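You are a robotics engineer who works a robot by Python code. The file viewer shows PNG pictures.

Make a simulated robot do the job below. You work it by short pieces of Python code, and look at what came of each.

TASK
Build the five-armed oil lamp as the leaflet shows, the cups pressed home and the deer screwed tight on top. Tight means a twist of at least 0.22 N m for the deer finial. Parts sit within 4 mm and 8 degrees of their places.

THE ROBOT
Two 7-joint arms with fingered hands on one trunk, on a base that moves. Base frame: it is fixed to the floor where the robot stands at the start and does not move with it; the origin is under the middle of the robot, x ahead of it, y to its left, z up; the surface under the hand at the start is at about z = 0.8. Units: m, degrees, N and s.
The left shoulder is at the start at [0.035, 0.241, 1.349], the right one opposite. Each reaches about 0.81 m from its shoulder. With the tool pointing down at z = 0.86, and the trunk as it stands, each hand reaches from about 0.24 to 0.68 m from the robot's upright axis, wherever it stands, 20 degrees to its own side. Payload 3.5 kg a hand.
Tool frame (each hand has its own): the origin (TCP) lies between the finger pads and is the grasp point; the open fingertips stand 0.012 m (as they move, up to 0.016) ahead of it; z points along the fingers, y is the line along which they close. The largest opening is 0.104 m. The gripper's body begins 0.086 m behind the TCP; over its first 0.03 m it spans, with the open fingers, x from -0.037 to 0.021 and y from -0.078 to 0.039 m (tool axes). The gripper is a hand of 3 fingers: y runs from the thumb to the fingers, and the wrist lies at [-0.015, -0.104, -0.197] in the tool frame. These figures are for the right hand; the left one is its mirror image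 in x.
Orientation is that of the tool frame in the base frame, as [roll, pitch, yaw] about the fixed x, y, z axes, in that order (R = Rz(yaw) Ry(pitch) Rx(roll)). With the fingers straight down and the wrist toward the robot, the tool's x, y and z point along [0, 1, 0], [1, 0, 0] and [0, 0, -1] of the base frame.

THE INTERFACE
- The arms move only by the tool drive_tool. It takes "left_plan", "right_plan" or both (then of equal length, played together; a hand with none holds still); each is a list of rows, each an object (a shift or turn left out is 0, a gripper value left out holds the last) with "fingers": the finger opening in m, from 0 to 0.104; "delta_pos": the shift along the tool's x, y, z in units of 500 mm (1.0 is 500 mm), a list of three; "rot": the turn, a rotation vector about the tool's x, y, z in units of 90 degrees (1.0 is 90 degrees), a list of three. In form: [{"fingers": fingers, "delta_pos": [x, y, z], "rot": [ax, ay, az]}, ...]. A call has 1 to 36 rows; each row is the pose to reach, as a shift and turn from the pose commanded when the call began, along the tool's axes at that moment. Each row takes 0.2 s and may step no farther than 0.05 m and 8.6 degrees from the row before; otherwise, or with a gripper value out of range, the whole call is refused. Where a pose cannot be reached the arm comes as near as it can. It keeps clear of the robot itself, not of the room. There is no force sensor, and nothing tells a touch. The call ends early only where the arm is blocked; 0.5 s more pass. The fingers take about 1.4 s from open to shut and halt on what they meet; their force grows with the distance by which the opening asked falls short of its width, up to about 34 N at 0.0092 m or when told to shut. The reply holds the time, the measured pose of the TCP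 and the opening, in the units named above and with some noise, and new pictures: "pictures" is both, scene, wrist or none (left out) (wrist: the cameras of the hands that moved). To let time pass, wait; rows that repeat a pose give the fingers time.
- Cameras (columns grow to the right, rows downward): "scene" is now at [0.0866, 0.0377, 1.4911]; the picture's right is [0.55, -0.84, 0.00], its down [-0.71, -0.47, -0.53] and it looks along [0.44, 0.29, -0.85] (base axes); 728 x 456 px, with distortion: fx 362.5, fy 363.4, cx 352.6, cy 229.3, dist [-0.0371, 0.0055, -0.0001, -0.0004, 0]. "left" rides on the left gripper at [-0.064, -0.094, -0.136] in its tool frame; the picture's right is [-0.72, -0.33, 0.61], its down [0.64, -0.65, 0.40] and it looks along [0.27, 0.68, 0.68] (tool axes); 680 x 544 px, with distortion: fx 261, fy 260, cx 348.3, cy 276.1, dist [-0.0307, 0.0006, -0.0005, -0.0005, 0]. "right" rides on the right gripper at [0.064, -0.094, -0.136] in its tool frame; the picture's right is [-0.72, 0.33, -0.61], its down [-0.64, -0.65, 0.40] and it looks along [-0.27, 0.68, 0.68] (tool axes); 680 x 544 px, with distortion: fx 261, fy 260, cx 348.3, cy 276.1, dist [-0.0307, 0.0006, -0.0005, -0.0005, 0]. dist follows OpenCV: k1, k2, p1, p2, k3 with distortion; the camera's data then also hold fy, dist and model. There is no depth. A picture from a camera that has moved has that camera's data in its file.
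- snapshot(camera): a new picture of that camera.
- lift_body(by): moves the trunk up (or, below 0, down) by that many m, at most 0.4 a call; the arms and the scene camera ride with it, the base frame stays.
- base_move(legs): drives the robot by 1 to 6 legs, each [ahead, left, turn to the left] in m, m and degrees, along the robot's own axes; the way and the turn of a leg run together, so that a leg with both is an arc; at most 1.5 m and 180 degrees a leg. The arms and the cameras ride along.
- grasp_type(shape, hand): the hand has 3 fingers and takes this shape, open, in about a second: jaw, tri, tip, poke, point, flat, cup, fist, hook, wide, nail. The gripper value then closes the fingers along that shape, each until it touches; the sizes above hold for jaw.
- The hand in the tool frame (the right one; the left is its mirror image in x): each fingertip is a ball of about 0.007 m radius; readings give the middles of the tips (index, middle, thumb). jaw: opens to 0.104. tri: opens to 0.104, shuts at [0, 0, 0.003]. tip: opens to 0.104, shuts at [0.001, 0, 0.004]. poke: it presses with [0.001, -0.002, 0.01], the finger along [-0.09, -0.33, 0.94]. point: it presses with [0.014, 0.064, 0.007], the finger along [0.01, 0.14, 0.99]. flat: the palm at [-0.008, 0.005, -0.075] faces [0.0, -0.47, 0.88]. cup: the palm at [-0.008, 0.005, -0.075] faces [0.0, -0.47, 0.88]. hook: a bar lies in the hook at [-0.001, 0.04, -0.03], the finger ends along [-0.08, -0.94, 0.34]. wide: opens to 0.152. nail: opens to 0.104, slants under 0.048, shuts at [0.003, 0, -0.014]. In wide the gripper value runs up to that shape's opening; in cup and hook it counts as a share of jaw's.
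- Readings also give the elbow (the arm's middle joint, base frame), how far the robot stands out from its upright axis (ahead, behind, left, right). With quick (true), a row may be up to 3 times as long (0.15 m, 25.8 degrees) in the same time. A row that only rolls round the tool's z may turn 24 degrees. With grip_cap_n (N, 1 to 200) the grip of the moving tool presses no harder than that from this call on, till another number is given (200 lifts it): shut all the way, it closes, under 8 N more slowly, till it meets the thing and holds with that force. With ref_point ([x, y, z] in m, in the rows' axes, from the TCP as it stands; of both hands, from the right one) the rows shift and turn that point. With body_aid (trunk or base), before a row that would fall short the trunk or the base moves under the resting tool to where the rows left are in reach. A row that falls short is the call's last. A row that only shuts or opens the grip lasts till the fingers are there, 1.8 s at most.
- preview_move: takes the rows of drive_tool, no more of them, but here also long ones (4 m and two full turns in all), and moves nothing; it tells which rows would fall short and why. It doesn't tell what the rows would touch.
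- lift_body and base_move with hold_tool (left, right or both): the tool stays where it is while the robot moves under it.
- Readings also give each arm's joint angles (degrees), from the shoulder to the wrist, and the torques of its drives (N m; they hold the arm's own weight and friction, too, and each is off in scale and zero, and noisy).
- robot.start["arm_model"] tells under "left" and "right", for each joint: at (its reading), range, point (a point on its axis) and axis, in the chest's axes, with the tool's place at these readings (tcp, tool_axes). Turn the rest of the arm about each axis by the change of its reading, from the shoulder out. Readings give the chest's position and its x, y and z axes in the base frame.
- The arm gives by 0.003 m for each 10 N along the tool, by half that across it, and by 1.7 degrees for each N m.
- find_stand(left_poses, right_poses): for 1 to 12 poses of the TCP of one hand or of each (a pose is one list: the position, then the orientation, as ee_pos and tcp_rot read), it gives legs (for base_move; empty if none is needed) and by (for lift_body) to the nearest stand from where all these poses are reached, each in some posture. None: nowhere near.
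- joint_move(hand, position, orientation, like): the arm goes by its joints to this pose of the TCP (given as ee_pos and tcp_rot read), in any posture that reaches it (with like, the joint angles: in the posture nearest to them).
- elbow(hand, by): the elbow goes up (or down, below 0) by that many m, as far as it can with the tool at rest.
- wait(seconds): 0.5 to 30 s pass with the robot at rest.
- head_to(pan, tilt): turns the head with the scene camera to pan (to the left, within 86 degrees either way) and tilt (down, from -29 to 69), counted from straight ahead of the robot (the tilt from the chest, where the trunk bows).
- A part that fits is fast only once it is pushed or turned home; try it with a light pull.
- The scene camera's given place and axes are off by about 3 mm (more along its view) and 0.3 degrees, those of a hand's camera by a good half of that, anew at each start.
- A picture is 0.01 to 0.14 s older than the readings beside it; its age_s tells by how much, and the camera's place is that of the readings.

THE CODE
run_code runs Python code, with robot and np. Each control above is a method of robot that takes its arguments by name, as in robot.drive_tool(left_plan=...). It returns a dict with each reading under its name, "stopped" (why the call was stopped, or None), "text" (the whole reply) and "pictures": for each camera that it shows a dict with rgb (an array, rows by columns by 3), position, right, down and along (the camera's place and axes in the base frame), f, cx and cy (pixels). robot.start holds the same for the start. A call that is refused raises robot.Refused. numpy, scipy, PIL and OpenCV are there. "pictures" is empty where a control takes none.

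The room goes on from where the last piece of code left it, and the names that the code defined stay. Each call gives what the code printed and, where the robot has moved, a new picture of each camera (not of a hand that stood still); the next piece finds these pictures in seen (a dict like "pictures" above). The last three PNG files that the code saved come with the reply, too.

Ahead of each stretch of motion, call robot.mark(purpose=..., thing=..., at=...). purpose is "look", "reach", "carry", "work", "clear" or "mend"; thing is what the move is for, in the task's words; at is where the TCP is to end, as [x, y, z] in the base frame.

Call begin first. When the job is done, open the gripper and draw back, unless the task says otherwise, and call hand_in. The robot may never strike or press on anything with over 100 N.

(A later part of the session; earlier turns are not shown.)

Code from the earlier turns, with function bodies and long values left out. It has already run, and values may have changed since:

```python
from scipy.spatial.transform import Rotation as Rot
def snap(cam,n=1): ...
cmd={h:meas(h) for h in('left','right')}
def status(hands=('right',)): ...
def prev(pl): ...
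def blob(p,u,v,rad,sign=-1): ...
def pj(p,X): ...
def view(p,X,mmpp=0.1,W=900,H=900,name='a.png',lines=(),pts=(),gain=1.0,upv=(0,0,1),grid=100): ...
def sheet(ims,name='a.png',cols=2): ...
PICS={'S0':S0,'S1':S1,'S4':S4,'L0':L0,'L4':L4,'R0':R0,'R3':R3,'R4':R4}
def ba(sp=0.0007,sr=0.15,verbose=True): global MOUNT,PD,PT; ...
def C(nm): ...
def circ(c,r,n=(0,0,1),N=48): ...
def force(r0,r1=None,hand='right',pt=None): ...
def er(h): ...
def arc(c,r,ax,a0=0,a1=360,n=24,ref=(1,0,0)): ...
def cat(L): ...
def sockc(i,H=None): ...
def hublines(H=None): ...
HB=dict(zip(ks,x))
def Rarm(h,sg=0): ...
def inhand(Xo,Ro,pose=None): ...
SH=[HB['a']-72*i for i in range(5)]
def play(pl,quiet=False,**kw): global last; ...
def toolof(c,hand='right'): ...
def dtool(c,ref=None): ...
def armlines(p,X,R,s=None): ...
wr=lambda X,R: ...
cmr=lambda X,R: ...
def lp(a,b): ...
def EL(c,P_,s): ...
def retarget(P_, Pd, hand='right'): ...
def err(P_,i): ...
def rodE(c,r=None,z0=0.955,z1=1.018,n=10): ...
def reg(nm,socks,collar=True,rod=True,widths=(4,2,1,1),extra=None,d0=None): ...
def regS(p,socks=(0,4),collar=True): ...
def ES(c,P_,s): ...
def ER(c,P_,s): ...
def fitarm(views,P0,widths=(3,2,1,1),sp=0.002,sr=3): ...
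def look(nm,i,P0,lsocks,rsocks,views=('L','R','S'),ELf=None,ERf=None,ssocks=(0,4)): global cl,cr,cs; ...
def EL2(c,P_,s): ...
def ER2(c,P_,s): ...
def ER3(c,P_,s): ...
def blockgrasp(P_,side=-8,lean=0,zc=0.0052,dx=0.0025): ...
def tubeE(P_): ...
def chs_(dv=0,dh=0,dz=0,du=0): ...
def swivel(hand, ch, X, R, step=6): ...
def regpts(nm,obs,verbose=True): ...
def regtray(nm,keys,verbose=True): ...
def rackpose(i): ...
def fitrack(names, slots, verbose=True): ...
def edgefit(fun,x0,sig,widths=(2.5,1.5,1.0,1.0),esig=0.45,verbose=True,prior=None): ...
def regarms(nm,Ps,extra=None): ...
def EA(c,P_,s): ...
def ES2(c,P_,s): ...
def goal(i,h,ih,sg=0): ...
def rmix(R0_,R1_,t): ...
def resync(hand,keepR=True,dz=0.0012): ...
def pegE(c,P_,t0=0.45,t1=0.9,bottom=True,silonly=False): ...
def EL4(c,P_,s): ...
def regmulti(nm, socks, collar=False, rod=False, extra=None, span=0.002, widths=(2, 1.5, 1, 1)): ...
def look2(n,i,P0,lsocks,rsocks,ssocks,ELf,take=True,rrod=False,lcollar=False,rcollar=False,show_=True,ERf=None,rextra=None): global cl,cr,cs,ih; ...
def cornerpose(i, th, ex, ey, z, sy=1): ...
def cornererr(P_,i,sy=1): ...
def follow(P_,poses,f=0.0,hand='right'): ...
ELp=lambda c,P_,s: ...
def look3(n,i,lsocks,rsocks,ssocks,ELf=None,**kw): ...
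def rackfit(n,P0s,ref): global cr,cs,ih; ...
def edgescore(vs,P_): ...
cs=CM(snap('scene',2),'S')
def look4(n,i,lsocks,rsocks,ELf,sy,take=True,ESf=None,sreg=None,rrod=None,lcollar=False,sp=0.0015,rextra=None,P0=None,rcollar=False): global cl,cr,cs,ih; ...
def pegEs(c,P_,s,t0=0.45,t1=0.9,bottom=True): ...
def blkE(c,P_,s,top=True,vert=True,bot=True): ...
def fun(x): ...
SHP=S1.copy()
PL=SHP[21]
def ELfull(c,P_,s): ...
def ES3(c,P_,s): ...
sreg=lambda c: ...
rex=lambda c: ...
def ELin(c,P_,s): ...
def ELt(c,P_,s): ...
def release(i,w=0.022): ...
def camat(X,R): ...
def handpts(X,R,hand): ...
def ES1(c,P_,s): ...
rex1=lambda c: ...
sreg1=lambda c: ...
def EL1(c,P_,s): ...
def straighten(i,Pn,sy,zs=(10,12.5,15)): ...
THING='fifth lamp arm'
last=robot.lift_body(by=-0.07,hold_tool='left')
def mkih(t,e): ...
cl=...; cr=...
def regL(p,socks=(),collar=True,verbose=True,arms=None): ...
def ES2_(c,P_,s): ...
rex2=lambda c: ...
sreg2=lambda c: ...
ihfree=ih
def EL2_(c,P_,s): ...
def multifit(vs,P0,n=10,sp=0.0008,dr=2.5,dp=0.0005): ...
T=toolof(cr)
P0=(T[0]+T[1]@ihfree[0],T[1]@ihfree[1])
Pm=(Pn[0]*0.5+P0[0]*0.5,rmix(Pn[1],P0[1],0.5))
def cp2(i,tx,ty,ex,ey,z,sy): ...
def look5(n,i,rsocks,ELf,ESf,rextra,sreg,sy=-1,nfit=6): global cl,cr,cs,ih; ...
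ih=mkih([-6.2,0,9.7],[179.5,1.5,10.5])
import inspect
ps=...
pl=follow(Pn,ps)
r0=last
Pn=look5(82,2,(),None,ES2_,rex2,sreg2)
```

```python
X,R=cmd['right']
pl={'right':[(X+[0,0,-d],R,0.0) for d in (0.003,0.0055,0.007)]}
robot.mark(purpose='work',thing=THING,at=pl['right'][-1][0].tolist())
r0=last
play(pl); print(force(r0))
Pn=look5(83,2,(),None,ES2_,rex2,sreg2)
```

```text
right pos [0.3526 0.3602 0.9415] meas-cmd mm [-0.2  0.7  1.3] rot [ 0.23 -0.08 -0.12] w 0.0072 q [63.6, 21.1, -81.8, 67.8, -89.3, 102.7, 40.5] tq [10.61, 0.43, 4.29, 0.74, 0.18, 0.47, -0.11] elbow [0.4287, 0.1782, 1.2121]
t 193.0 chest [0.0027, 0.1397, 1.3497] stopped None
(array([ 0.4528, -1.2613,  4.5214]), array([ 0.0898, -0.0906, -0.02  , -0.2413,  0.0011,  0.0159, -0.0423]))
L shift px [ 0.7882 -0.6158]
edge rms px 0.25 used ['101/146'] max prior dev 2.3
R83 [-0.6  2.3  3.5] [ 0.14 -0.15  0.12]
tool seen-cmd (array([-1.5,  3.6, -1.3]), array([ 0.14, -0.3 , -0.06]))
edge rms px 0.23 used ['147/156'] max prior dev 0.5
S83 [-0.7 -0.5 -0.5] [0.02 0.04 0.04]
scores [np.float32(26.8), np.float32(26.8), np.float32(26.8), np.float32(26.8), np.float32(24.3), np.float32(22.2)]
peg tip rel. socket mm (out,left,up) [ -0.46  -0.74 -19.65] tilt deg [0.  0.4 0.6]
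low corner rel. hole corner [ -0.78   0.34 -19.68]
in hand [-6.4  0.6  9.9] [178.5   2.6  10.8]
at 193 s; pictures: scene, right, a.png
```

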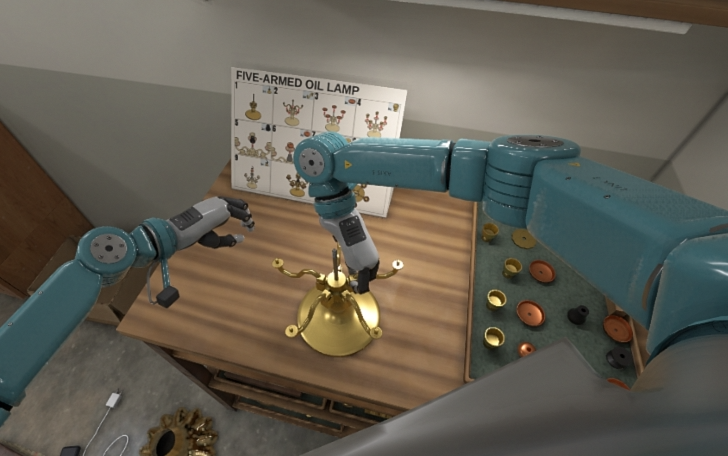

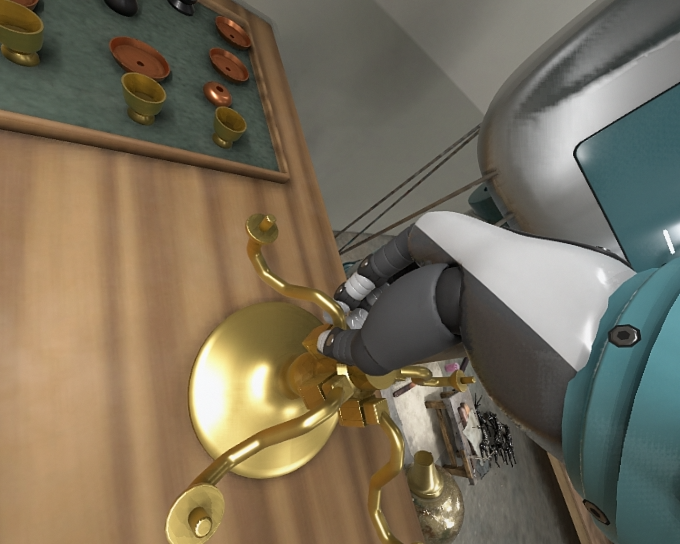

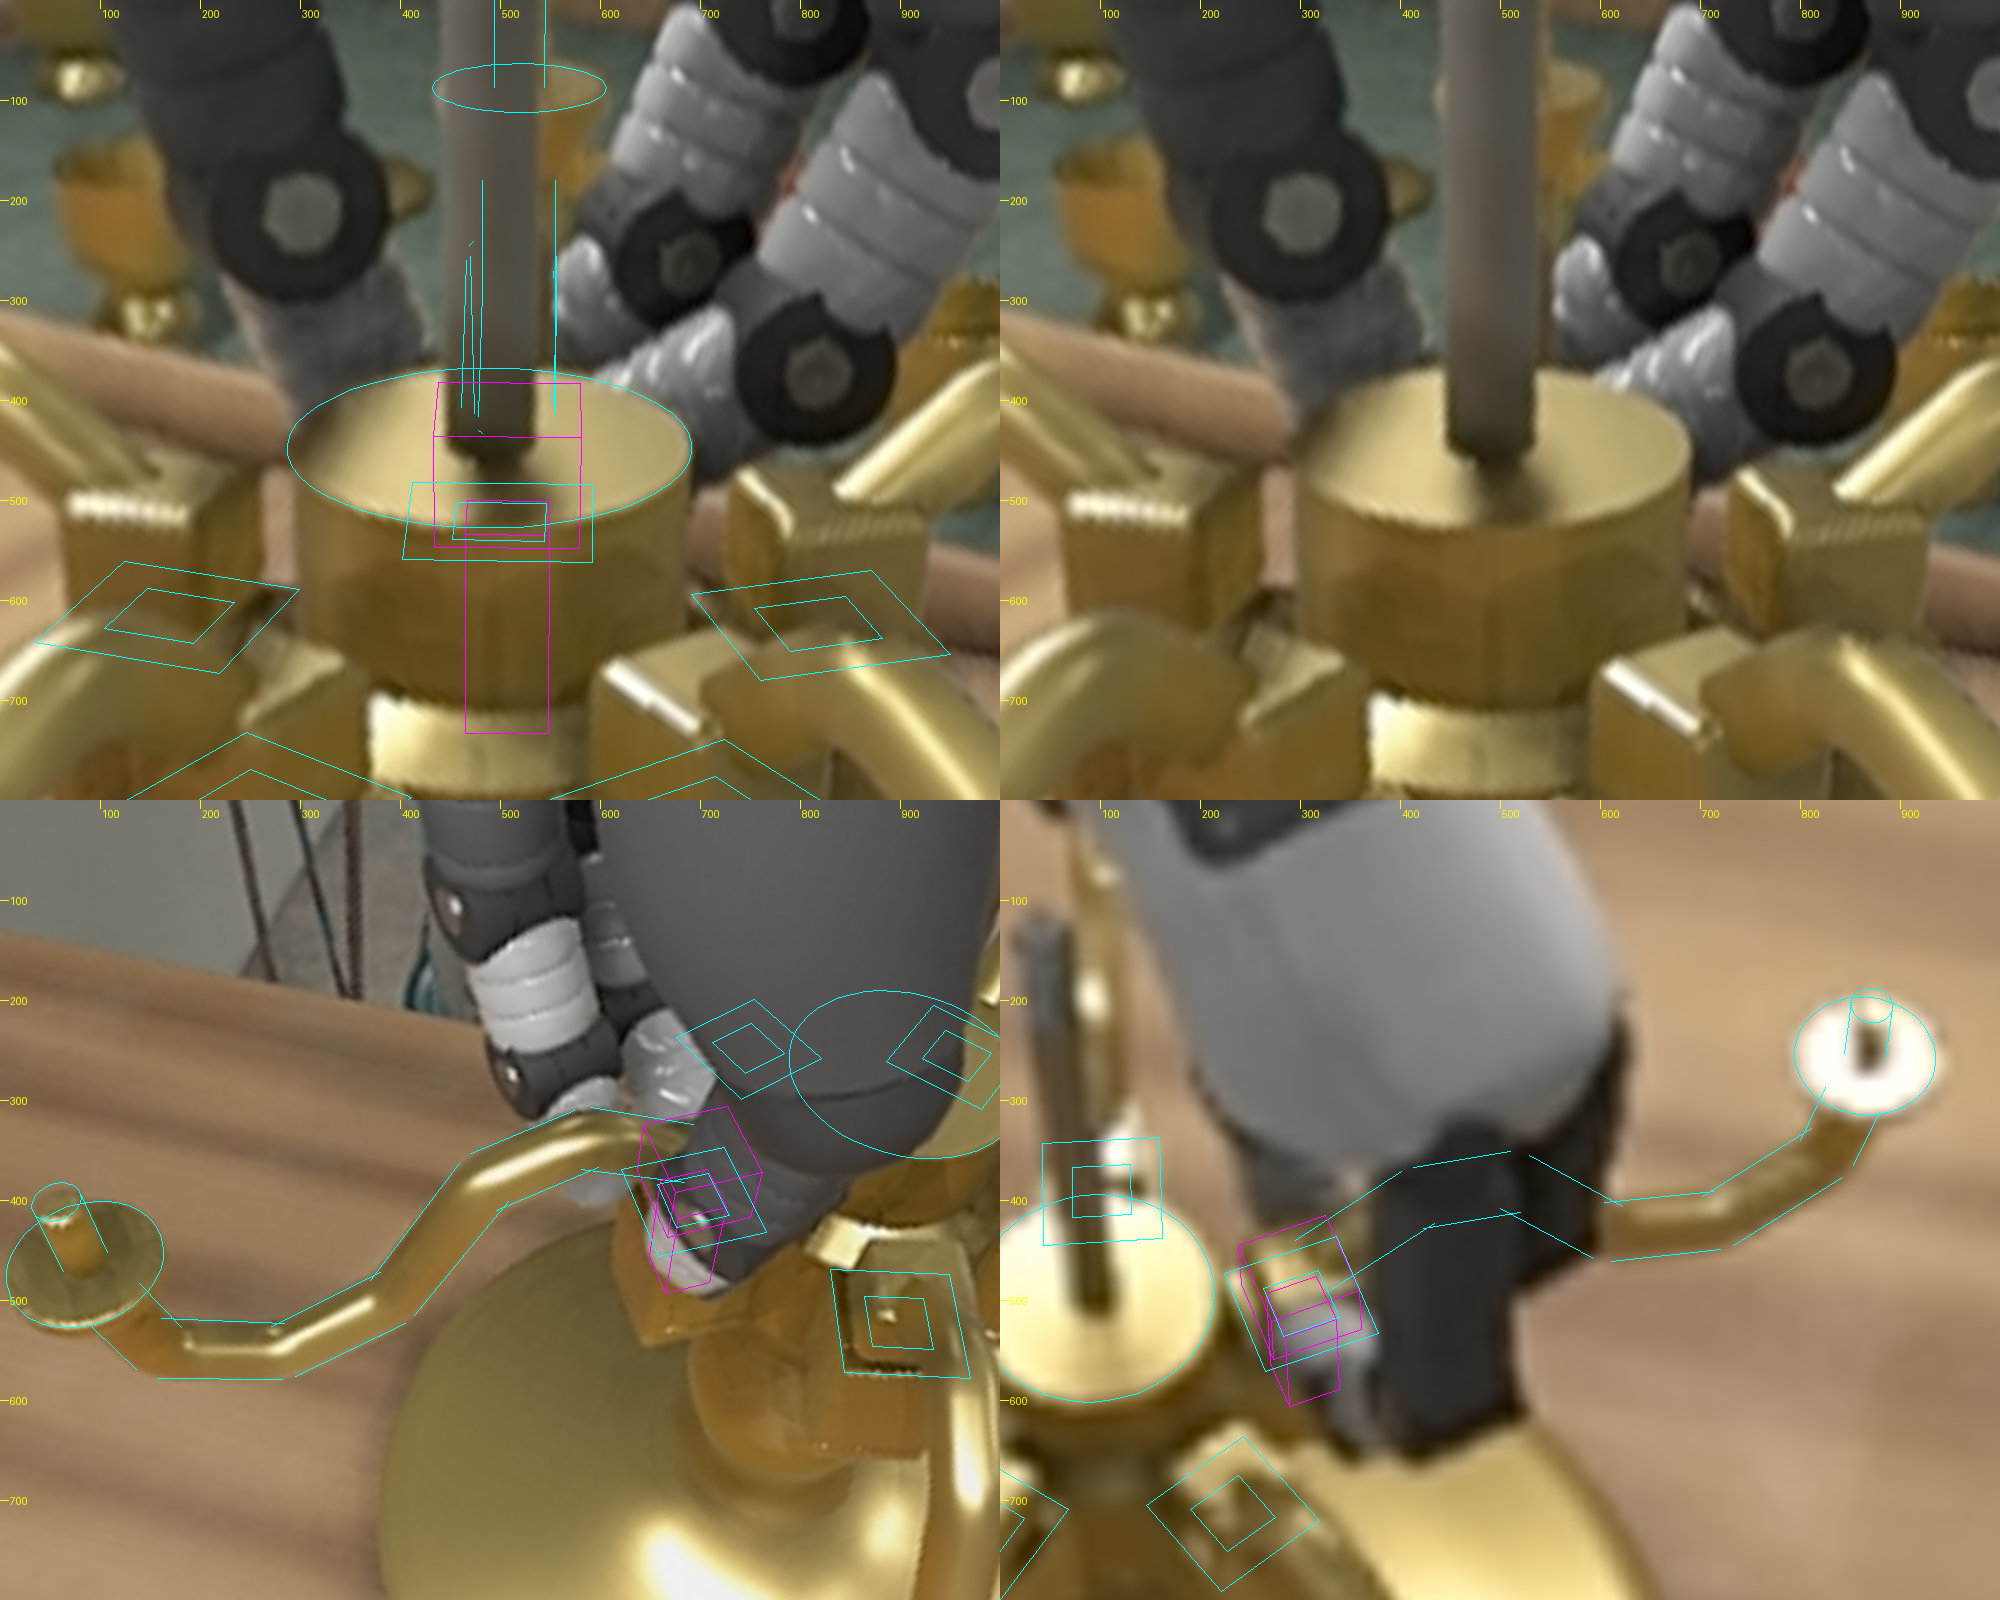

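```python
print(sorted(PICS))
for n in sorted(PICS):
    c=C(n); o=[]
    for k in('d1','d2','d3','d4','d5'):
        X=np.array(PT[k]); u=pj(c,X); d=np.linalg.norm(X-c['position']); H,W=c['rgb'].shape[:2]
        if 20<u[0]<W-20 and 20<u[1]<H-20 and (X-c['position'])@c['along']>0 and d<0.3: o.append('%s %.0f el%.0f'%(k,d*1000,np.degrees(np.arcsin((c['position']-X)[2]/d))))
    if o: print(n,o)
```

```text
['L0', 'L3', 'L38', 'L4', 'L41', 'L44', 'L45', 'L46', 'L47', 'L48', 'L49', 'L5', 'L50', 'L51', 'L52', 'L53', 'L54', 'L58', 'L59', 'L60', 'L61', 'L62', 'L63', 'L66', 'L67', 'L68', 'L69', 'L70', 'L71', 'L75', 'L76', 'L77', 'L78', 'L79', 'L80', 'L81', 'L82', 'L83', 'R0', 'R10', 'R11', 'R12', 'R13', 'R14', 'R15', 'R16', 'R17', 'R18', 'R19', 'R20', 'R21', 'R22', 'R23', 'R24', 'R25', 'R26', 'R27', 'R28', 'R29', 'R3', 'R30', 'R31', 'R32', 'R33', 'R34', 'R35', 'R36', 'R37', 'R38', 'R39', 'R4', 'R40', 'R41', 'R42', 'R43', 'R44', 'R45', 'R46', 'R47', 'R48', 'R49', 'R5', 'R50', 'R51', 'R52', 'R54', 'R55', 'R56', 'R57', 'R58', 'R59', 'R6', 'R60', 'R61', 'R62', 'R63', 'R64', 'R65', 'R66', 'R67', 'R68', 'R69', 'R7', 'R70', 'R71', 'R72', 'R72b', 'R73', 'R74', 'R75', 'R76', 'R77', 'R78', 'R79', 'R8', 'R80', 'R81', 'R82', 'R83', 'R9', 'S0', 'S1', 'S38', 'S4', 'S41', 'S42', 'S43', 'S44', 'S45', 'S46', 'S47', 'S48', 'S49', 'S4b', 'S5', 'S50', 'S51', 'S52', 'S54', 'S56', 'S57', 'S58', 'S59', 'S60', 'S61', 'S62', 'S63', 'S64', 'S65', 'S66', 'S67', 'S68', 'S69', 'S70', 'S71', 'S73', 'S75', 'S76', 'S77', 'S78', 'S79', 'S80', 'S81', 'S82', 'S83', 'S9']
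R4 ['d1 298 el58', 'd2 266 el72', 'd5 276 el66']
R5 ['d1 232 el49', 'd5 199 el63']
R6 ['d1 237 el50', 'd5 205 el63']
R63 ['d1 199 el59']
R64 ['d1 184 el56']
R65 ['d1 236 el64', 'd5 231 el68']
R7 ['d1 217 el54', 'd5 206 el59']
R71 ['d1 282 el75']
R8 ['d1 256 el60', 'd2 233 el73', 'd5 247 el65']
at 193 s; pictures: none, as the robot has not moved
```

```python
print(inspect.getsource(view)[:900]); print(PT); print(sorted(PD))
RO={'c1':(0.43,0.10,0.83),'c2':(0.51,0.12,0.83),'c3':(0.61,0.12,0.83),'c4':(0.68,0.195,0.83),'c5':(0.84,0.115,0.83),'bead':(0.455,0.04,0.82),'spool':(0.535,-0.12,0.825),'deer':(0.81,0.21,0.85)}
def listviews(X,dmax=0.45,n=14):
    X=np.array(X); o=[]
    for nm in PICS:
        c=C(nm); u=pj(c,X); d=np.linalg.norm(X-c['position']); H,W=c['rgb'].shape[:2]
        if 15<u[0]<W-15 and 15<u[1]<H-15 and (X-c['position'])@c['along']>0.05 and d<dmax:
            v=c['position']-X; o.append((d,'%s:%.0f/az%.0f/el%.0f'%(nm,d*1000,np.degrees(np.arctan2(v[1],v[0])),np.degrees(np.arcsin(v[2]/d)))))
    o.sort(); return [s for d,s in o[:n]]
for k in('d1','d2','d3','d4','d5','disc'):
    if k in PT: print(k,listviews(PT[k]))
for k in RO: print(k,listviews(RO[k]))
```

```text
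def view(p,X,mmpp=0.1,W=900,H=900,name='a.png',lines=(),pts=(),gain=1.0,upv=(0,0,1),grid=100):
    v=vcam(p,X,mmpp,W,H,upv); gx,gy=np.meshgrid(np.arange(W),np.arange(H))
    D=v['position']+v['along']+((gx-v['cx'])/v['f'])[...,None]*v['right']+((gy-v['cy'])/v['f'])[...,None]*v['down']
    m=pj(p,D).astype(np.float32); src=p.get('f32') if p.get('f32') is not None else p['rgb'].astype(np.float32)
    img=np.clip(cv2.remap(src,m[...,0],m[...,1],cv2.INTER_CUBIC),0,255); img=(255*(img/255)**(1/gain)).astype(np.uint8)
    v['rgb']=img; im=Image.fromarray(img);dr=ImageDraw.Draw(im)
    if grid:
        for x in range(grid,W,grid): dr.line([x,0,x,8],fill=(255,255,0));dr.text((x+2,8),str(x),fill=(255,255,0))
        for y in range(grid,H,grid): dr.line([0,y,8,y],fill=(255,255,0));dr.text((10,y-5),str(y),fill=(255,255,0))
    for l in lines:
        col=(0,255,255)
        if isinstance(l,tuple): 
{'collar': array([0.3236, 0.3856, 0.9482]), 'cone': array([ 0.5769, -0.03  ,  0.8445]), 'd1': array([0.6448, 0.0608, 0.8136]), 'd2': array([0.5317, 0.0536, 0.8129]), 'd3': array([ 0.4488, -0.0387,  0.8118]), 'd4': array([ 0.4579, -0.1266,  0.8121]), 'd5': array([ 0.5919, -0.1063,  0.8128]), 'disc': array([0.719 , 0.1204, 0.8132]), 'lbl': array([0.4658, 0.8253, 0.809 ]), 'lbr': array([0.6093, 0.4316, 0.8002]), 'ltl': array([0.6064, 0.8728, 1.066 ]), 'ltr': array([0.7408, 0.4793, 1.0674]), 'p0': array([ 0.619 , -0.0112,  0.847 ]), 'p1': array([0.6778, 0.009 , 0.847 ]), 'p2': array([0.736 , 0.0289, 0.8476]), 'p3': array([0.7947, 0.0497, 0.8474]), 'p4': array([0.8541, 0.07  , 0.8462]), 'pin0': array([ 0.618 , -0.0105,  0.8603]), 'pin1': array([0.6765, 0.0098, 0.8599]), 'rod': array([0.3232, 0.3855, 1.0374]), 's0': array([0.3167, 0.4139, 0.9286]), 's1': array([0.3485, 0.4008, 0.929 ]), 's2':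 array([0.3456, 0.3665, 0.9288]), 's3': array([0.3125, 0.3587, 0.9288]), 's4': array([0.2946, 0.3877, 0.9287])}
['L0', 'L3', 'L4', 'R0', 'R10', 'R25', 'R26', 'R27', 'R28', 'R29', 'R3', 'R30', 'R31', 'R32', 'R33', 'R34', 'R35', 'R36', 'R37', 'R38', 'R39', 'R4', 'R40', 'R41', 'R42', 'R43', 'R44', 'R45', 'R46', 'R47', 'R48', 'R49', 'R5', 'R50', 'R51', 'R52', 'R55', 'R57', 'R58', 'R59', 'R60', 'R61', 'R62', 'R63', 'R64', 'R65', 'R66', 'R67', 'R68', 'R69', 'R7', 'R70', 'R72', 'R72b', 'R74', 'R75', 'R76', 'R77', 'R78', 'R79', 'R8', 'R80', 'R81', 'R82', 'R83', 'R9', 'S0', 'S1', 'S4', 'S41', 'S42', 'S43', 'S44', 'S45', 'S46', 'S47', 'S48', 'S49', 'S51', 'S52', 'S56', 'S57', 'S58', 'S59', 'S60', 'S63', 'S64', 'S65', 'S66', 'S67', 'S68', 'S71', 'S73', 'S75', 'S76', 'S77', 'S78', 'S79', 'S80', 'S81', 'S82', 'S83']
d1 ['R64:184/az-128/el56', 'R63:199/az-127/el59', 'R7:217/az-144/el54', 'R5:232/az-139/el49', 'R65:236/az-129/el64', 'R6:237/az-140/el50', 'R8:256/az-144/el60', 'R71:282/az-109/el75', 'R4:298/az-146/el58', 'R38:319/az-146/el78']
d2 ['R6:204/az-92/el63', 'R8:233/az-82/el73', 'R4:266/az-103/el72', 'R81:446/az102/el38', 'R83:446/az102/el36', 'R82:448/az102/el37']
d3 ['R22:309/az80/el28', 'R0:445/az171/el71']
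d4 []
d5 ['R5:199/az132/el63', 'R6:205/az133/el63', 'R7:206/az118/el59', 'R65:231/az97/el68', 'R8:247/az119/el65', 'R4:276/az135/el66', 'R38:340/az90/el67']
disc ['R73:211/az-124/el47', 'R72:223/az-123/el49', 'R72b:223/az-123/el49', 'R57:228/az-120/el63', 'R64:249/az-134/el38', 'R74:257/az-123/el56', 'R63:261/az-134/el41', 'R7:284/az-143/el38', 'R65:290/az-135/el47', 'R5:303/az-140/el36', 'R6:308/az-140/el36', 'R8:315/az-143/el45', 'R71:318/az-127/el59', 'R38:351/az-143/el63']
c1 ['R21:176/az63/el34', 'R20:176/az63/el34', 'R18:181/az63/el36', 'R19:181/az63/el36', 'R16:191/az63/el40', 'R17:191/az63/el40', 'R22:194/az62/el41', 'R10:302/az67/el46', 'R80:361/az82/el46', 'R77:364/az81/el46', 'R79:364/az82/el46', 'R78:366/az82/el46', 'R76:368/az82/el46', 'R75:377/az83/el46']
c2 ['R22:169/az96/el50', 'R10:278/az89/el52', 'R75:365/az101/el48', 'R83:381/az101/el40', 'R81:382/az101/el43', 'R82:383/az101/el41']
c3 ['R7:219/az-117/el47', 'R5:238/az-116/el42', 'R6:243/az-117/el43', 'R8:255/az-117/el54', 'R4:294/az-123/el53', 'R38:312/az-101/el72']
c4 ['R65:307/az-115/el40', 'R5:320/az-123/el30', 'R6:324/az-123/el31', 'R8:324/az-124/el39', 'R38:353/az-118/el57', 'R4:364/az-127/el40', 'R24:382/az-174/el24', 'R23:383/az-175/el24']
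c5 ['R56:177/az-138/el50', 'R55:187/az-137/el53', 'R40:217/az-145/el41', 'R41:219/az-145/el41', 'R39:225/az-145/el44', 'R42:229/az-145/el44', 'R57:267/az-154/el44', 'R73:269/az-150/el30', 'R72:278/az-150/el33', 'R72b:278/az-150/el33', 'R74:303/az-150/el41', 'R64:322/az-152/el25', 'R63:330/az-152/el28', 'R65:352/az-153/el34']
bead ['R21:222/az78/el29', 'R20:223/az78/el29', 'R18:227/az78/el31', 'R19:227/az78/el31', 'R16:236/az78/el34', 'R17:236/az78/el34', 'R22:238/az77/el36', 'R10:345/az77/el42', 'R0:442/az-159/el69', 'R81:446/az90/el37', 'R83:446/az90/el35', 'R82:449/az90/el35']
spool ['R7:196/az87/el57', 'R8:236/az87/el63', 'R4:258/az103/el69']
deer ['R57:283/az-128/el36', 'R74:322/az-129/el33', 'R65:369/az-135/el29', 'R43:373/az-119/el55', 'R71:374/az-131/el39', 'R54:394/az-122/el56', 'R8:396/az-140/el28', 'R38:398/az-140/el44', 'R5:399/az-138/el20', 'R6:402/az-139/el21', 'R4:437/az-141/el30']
at 193 s; pictures: none, as the robot has not moved
```

```python
ims=[view(C(n),PT[k]+[0,0,0.003],0.11,660,560,None,gain=1.3)['im'] for n,k in (('R64','d1'),('R7','d1'),('R5','d1'),('R6','d2'),('R8','d2'),('R5','d5'),('R83','d2'),('R22','d3'),('L83','d2'))]
sheet(ims,'a.png',3)
ims=[view(C(n),np.array(RO[k]),0.13,660,560,None,gain=1.3)['im'] for n,k in (('R21','c1'),('R22','c2'),('R7','c3'),('R56','c5'),('R40','c5'),('R73','c5'),('R21','bead'),('R7','spool'),('R83','c1'))]
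sheet(ims,'b.png',3)
```

```text
at 193 s; pictures: a.png, b.png
```

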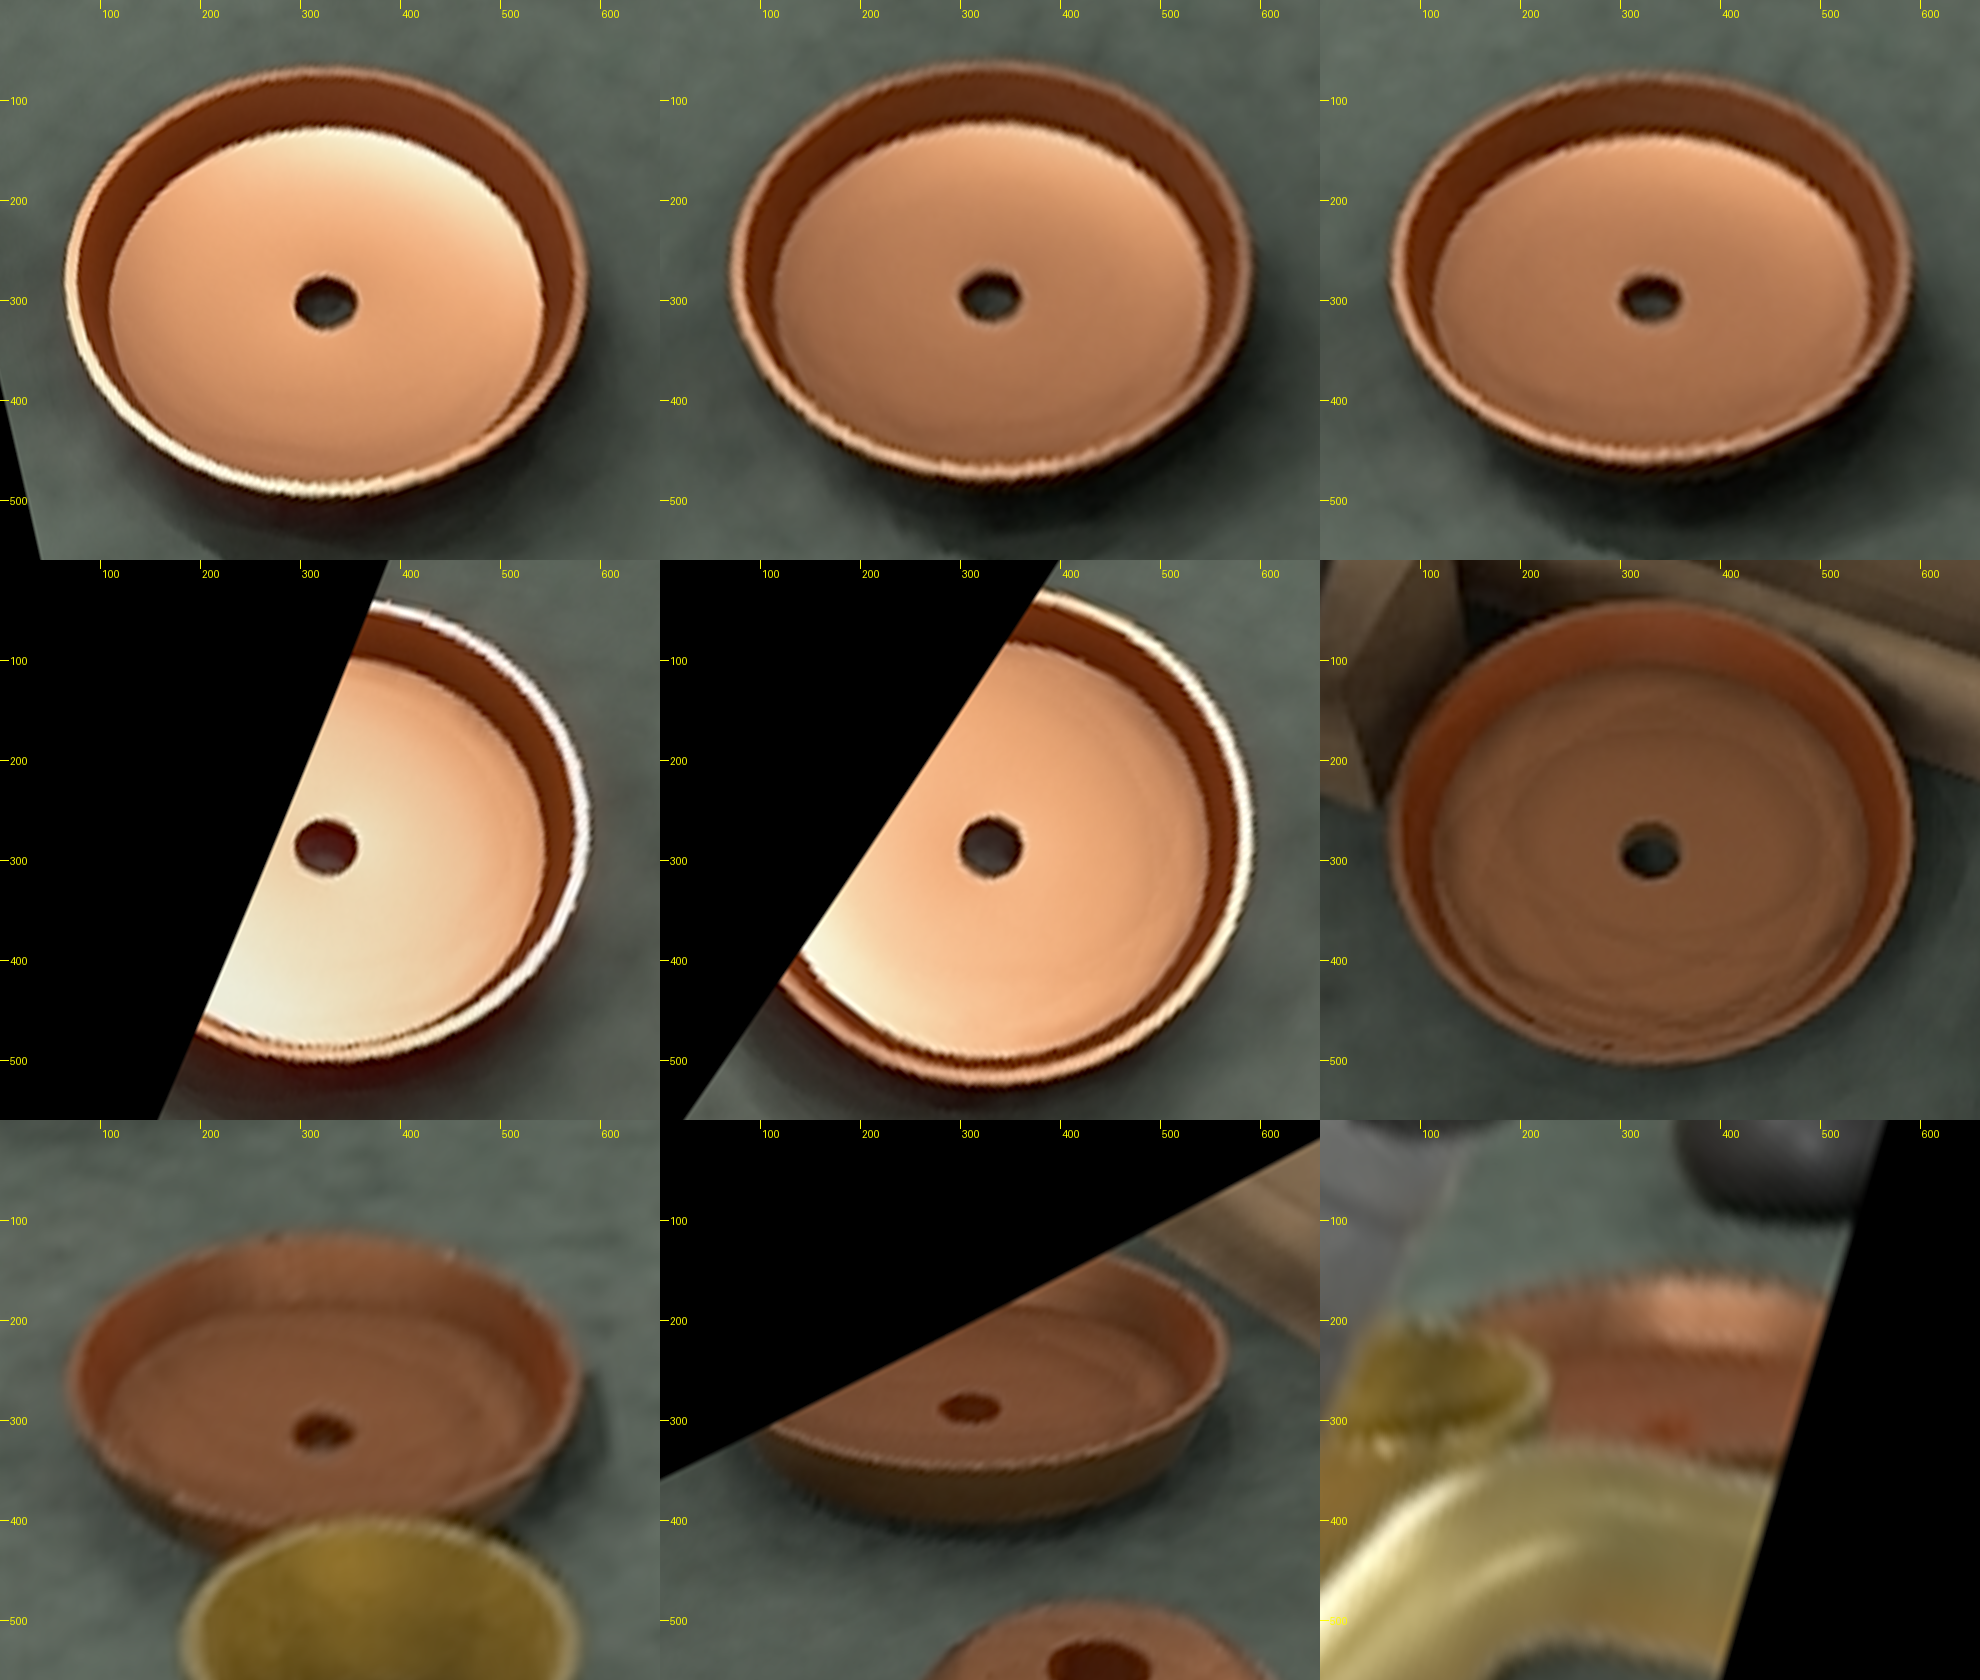

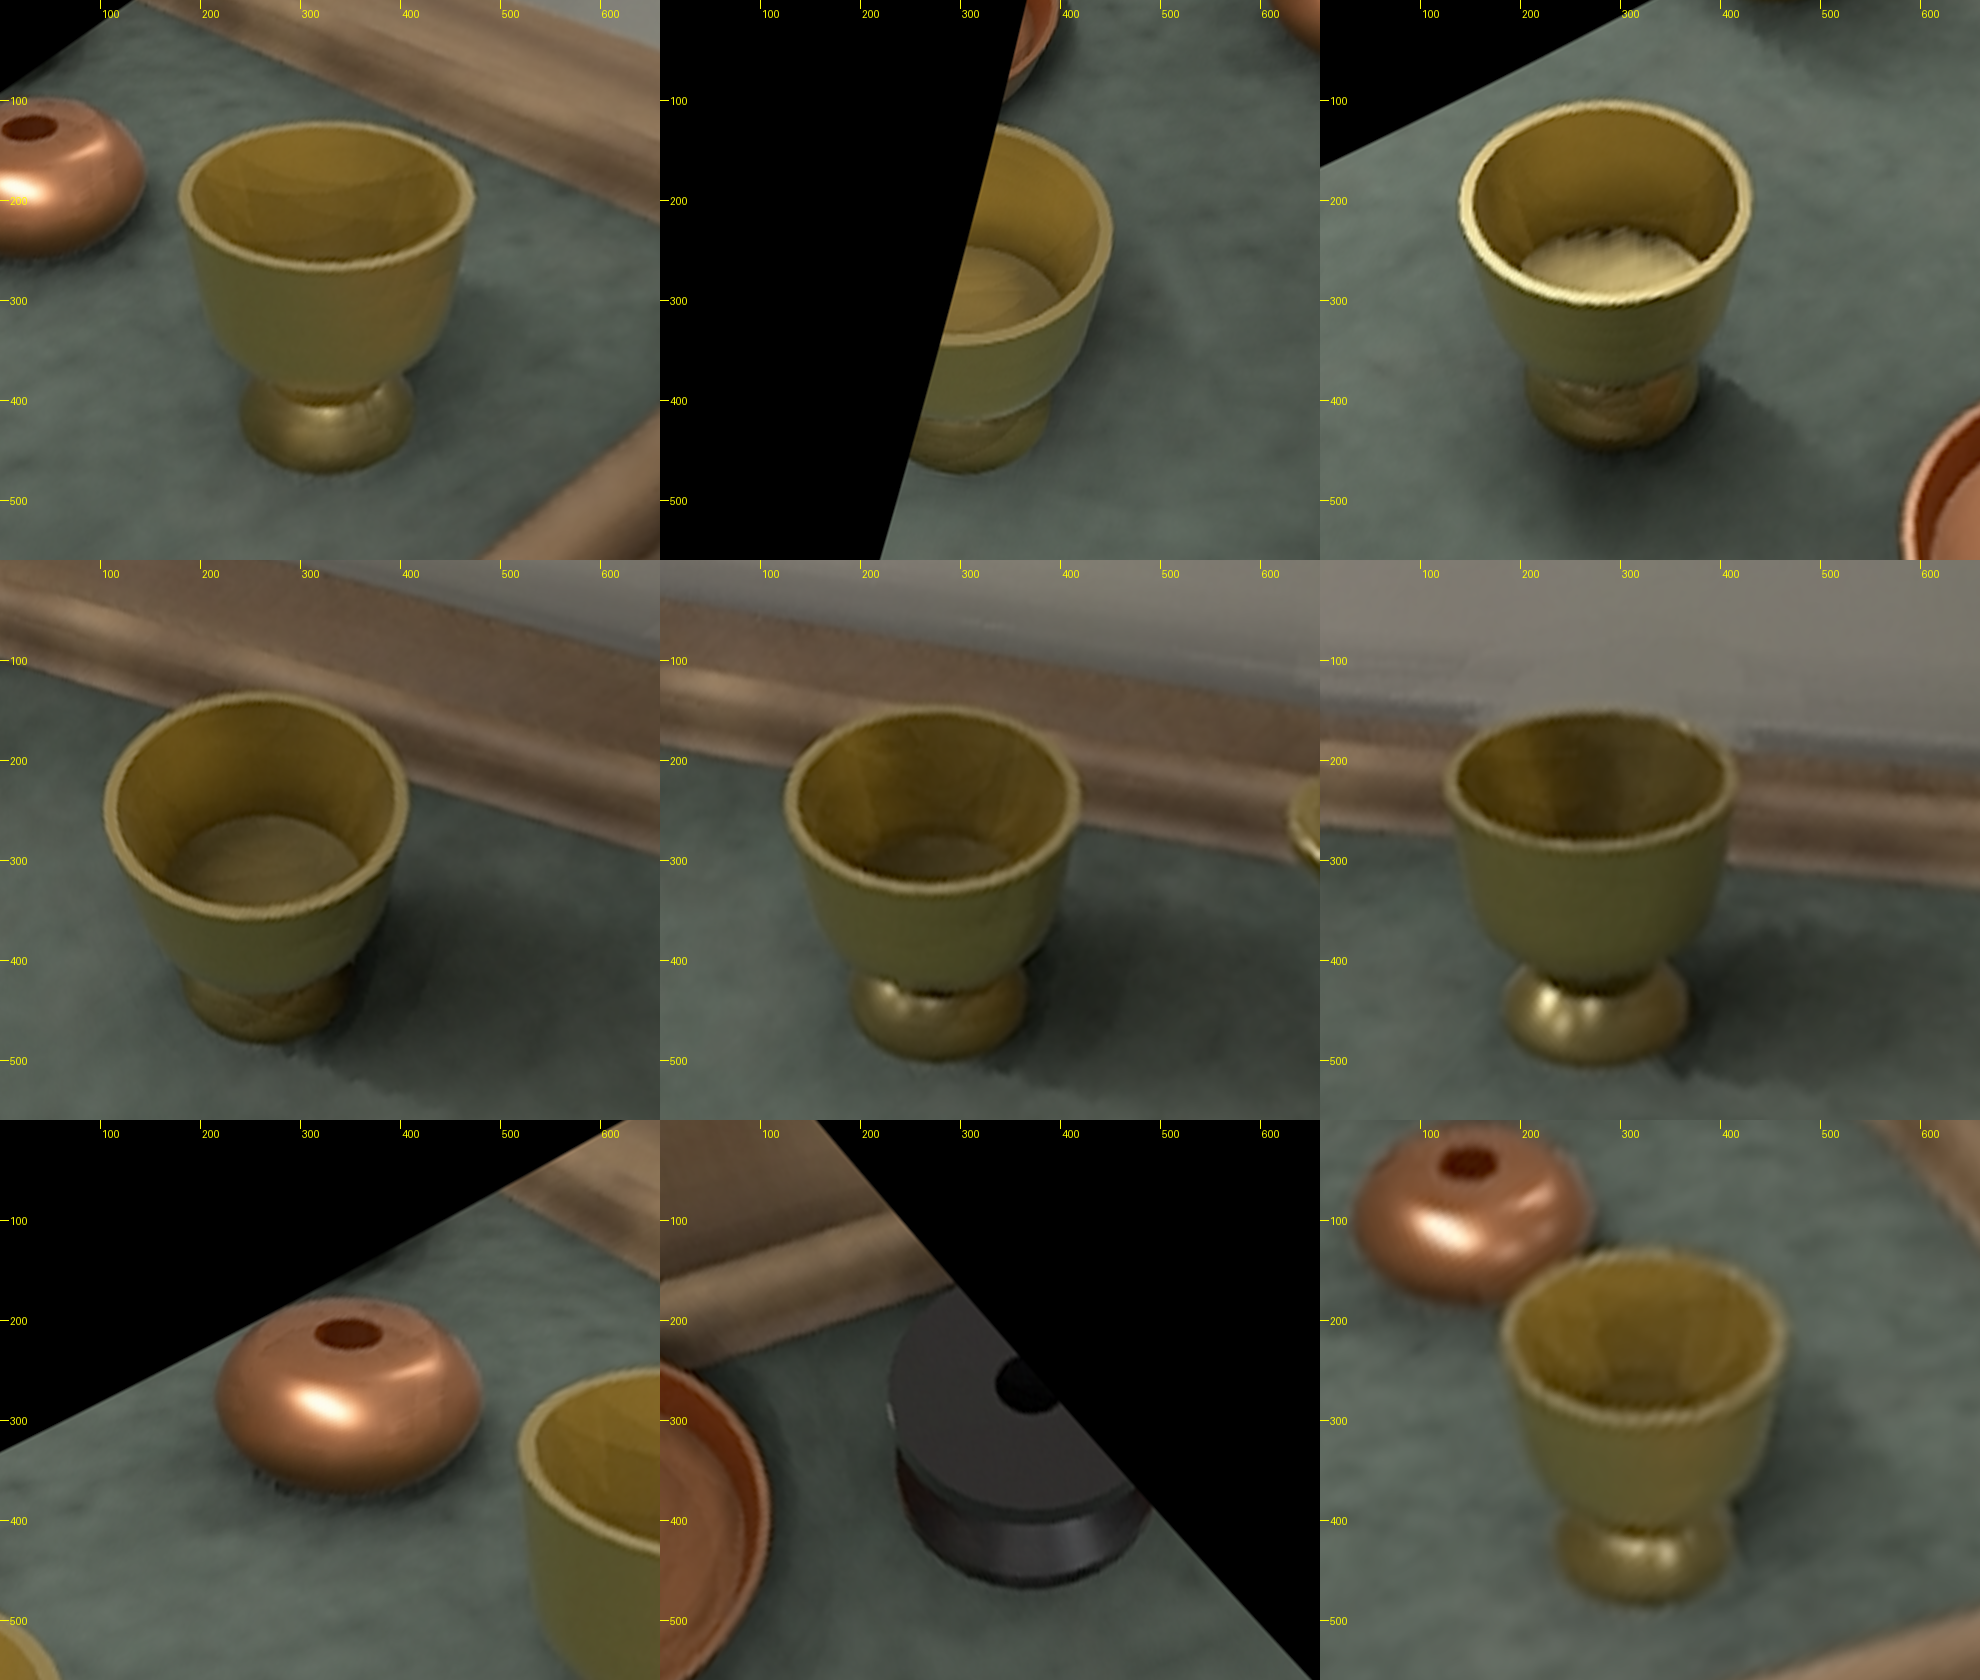

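```python
Z=np.array([0,0,1.0])
def azof(c,X,ax=Z):
    v=c['position']-X; v=v-ax*(v@ax); return v/np.linalg.norm(v)
def ring(c,X,ax,r,z,a0=0,a1=360,n=24): # angles from the side that faces the camera
    return arc(X+ax*z/1000,r/1000,ax,a0,a1,n,ref=azof(c,X,ax))
def axof(a,b): v=np.array([a,b,1.0]); return v/np.linalg.norm(v)
DS=np.array([3.4,24.0,27.3,28.6,7.0,25,-3.0])
def dishE(c,X,ax,S=None,bottom=False):
    S=DS if S is None else S
    L=[ring(c,X,ax,S[0],0,n=12),ring(c,X,ax,S[1],0,75,285,20),ring(c,X,ax,S[3],S[4],n=36),ring(c,X,ax,S[2],S[4],60,300,20)]
    if bottom: L.append(ring(c,X,ax,S[5],S[6],-50,50,12))
    return cat(L)
vs=[('R64','d1'),('R7','d1'),('R5','d1'),('R8','d2'),('R5','d5'),('R83','d2'),('R22','d3'),('R63','d1'),('R65','d1')]
def fun(x):
    out=[]
    for j,(n,k) in enumerate(vs):
        c=C(n); X=PT[k]+x[7+2*j]*c['right']+x[8+2*j]*c['down']; out.append((c,*dishE(c,X,Z,x[:7],bottom=n in('R22',))))
    return out
x0=np.r_[DS,np.zeros(2*len(vs))]
for j,(n,k) in enumerate(vs):
    c=C(n); b=blob(PICS[n],*pj(c,PT[k]),12); d=(PT[k]-c['position'])@c['along']; x0[7+2*j:9+2*j]=(np.array(b)-pj(c,PT[k]))*d/c['f']
x,sd=edgefit(fun,x0,np.r_[[1.0]*7,[0.001]*(2*len(vs))],widths=(2,1.2,0.8,0.7)); print(x[:7],sd[:7],x[7:]*1000); DS=x[:7]
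def rlines(X,ax,prof): return [circ(X+ax*z/1000,r/1000,ax) for r,z in prof]
dprof=lambda:[(DS[0],0),(DS[1],0),(DS[2],DS[4]),(DS[3],DS[4]),(DS[5],DS[6])]
ims=[]
for j,(n,k) in enumerate(vs):
    c=C(n); X=PT[k]+x[7+2*j]*c['right']+x[8+2*j]*c['down']; ims.append(view(c,X+[0,0,0.003],0.11,660,560,None,gain=1.3,lines=rlines(X,Z,dprof()))['im'])
sheet(ims,'a.png',3)
```

```text
edge rms px 0.19 used ['83/88', '86/88', '82/88', '52/88', '79/88', '26/88', '9/100', '85/88', '87/88'] max prior dev 1.9
[ 3.4121 24.5426 26.7255 28.1131  7.4912 25.0411 -3.0382] [0.0303 0.0367 0.0264 0.0191 0.077  0.812  0.8395] [-0.8665  0.3236  0.2296 -0.1551  0.1769 -0.1486 -0.0829 -0.1959  0.4653  0.0886 -3.1485  3.4037 -6.5776  8.1023 -0.5243  0.4311 -1.3286 -1.4286]
at 193 s; pictures: a.png
```

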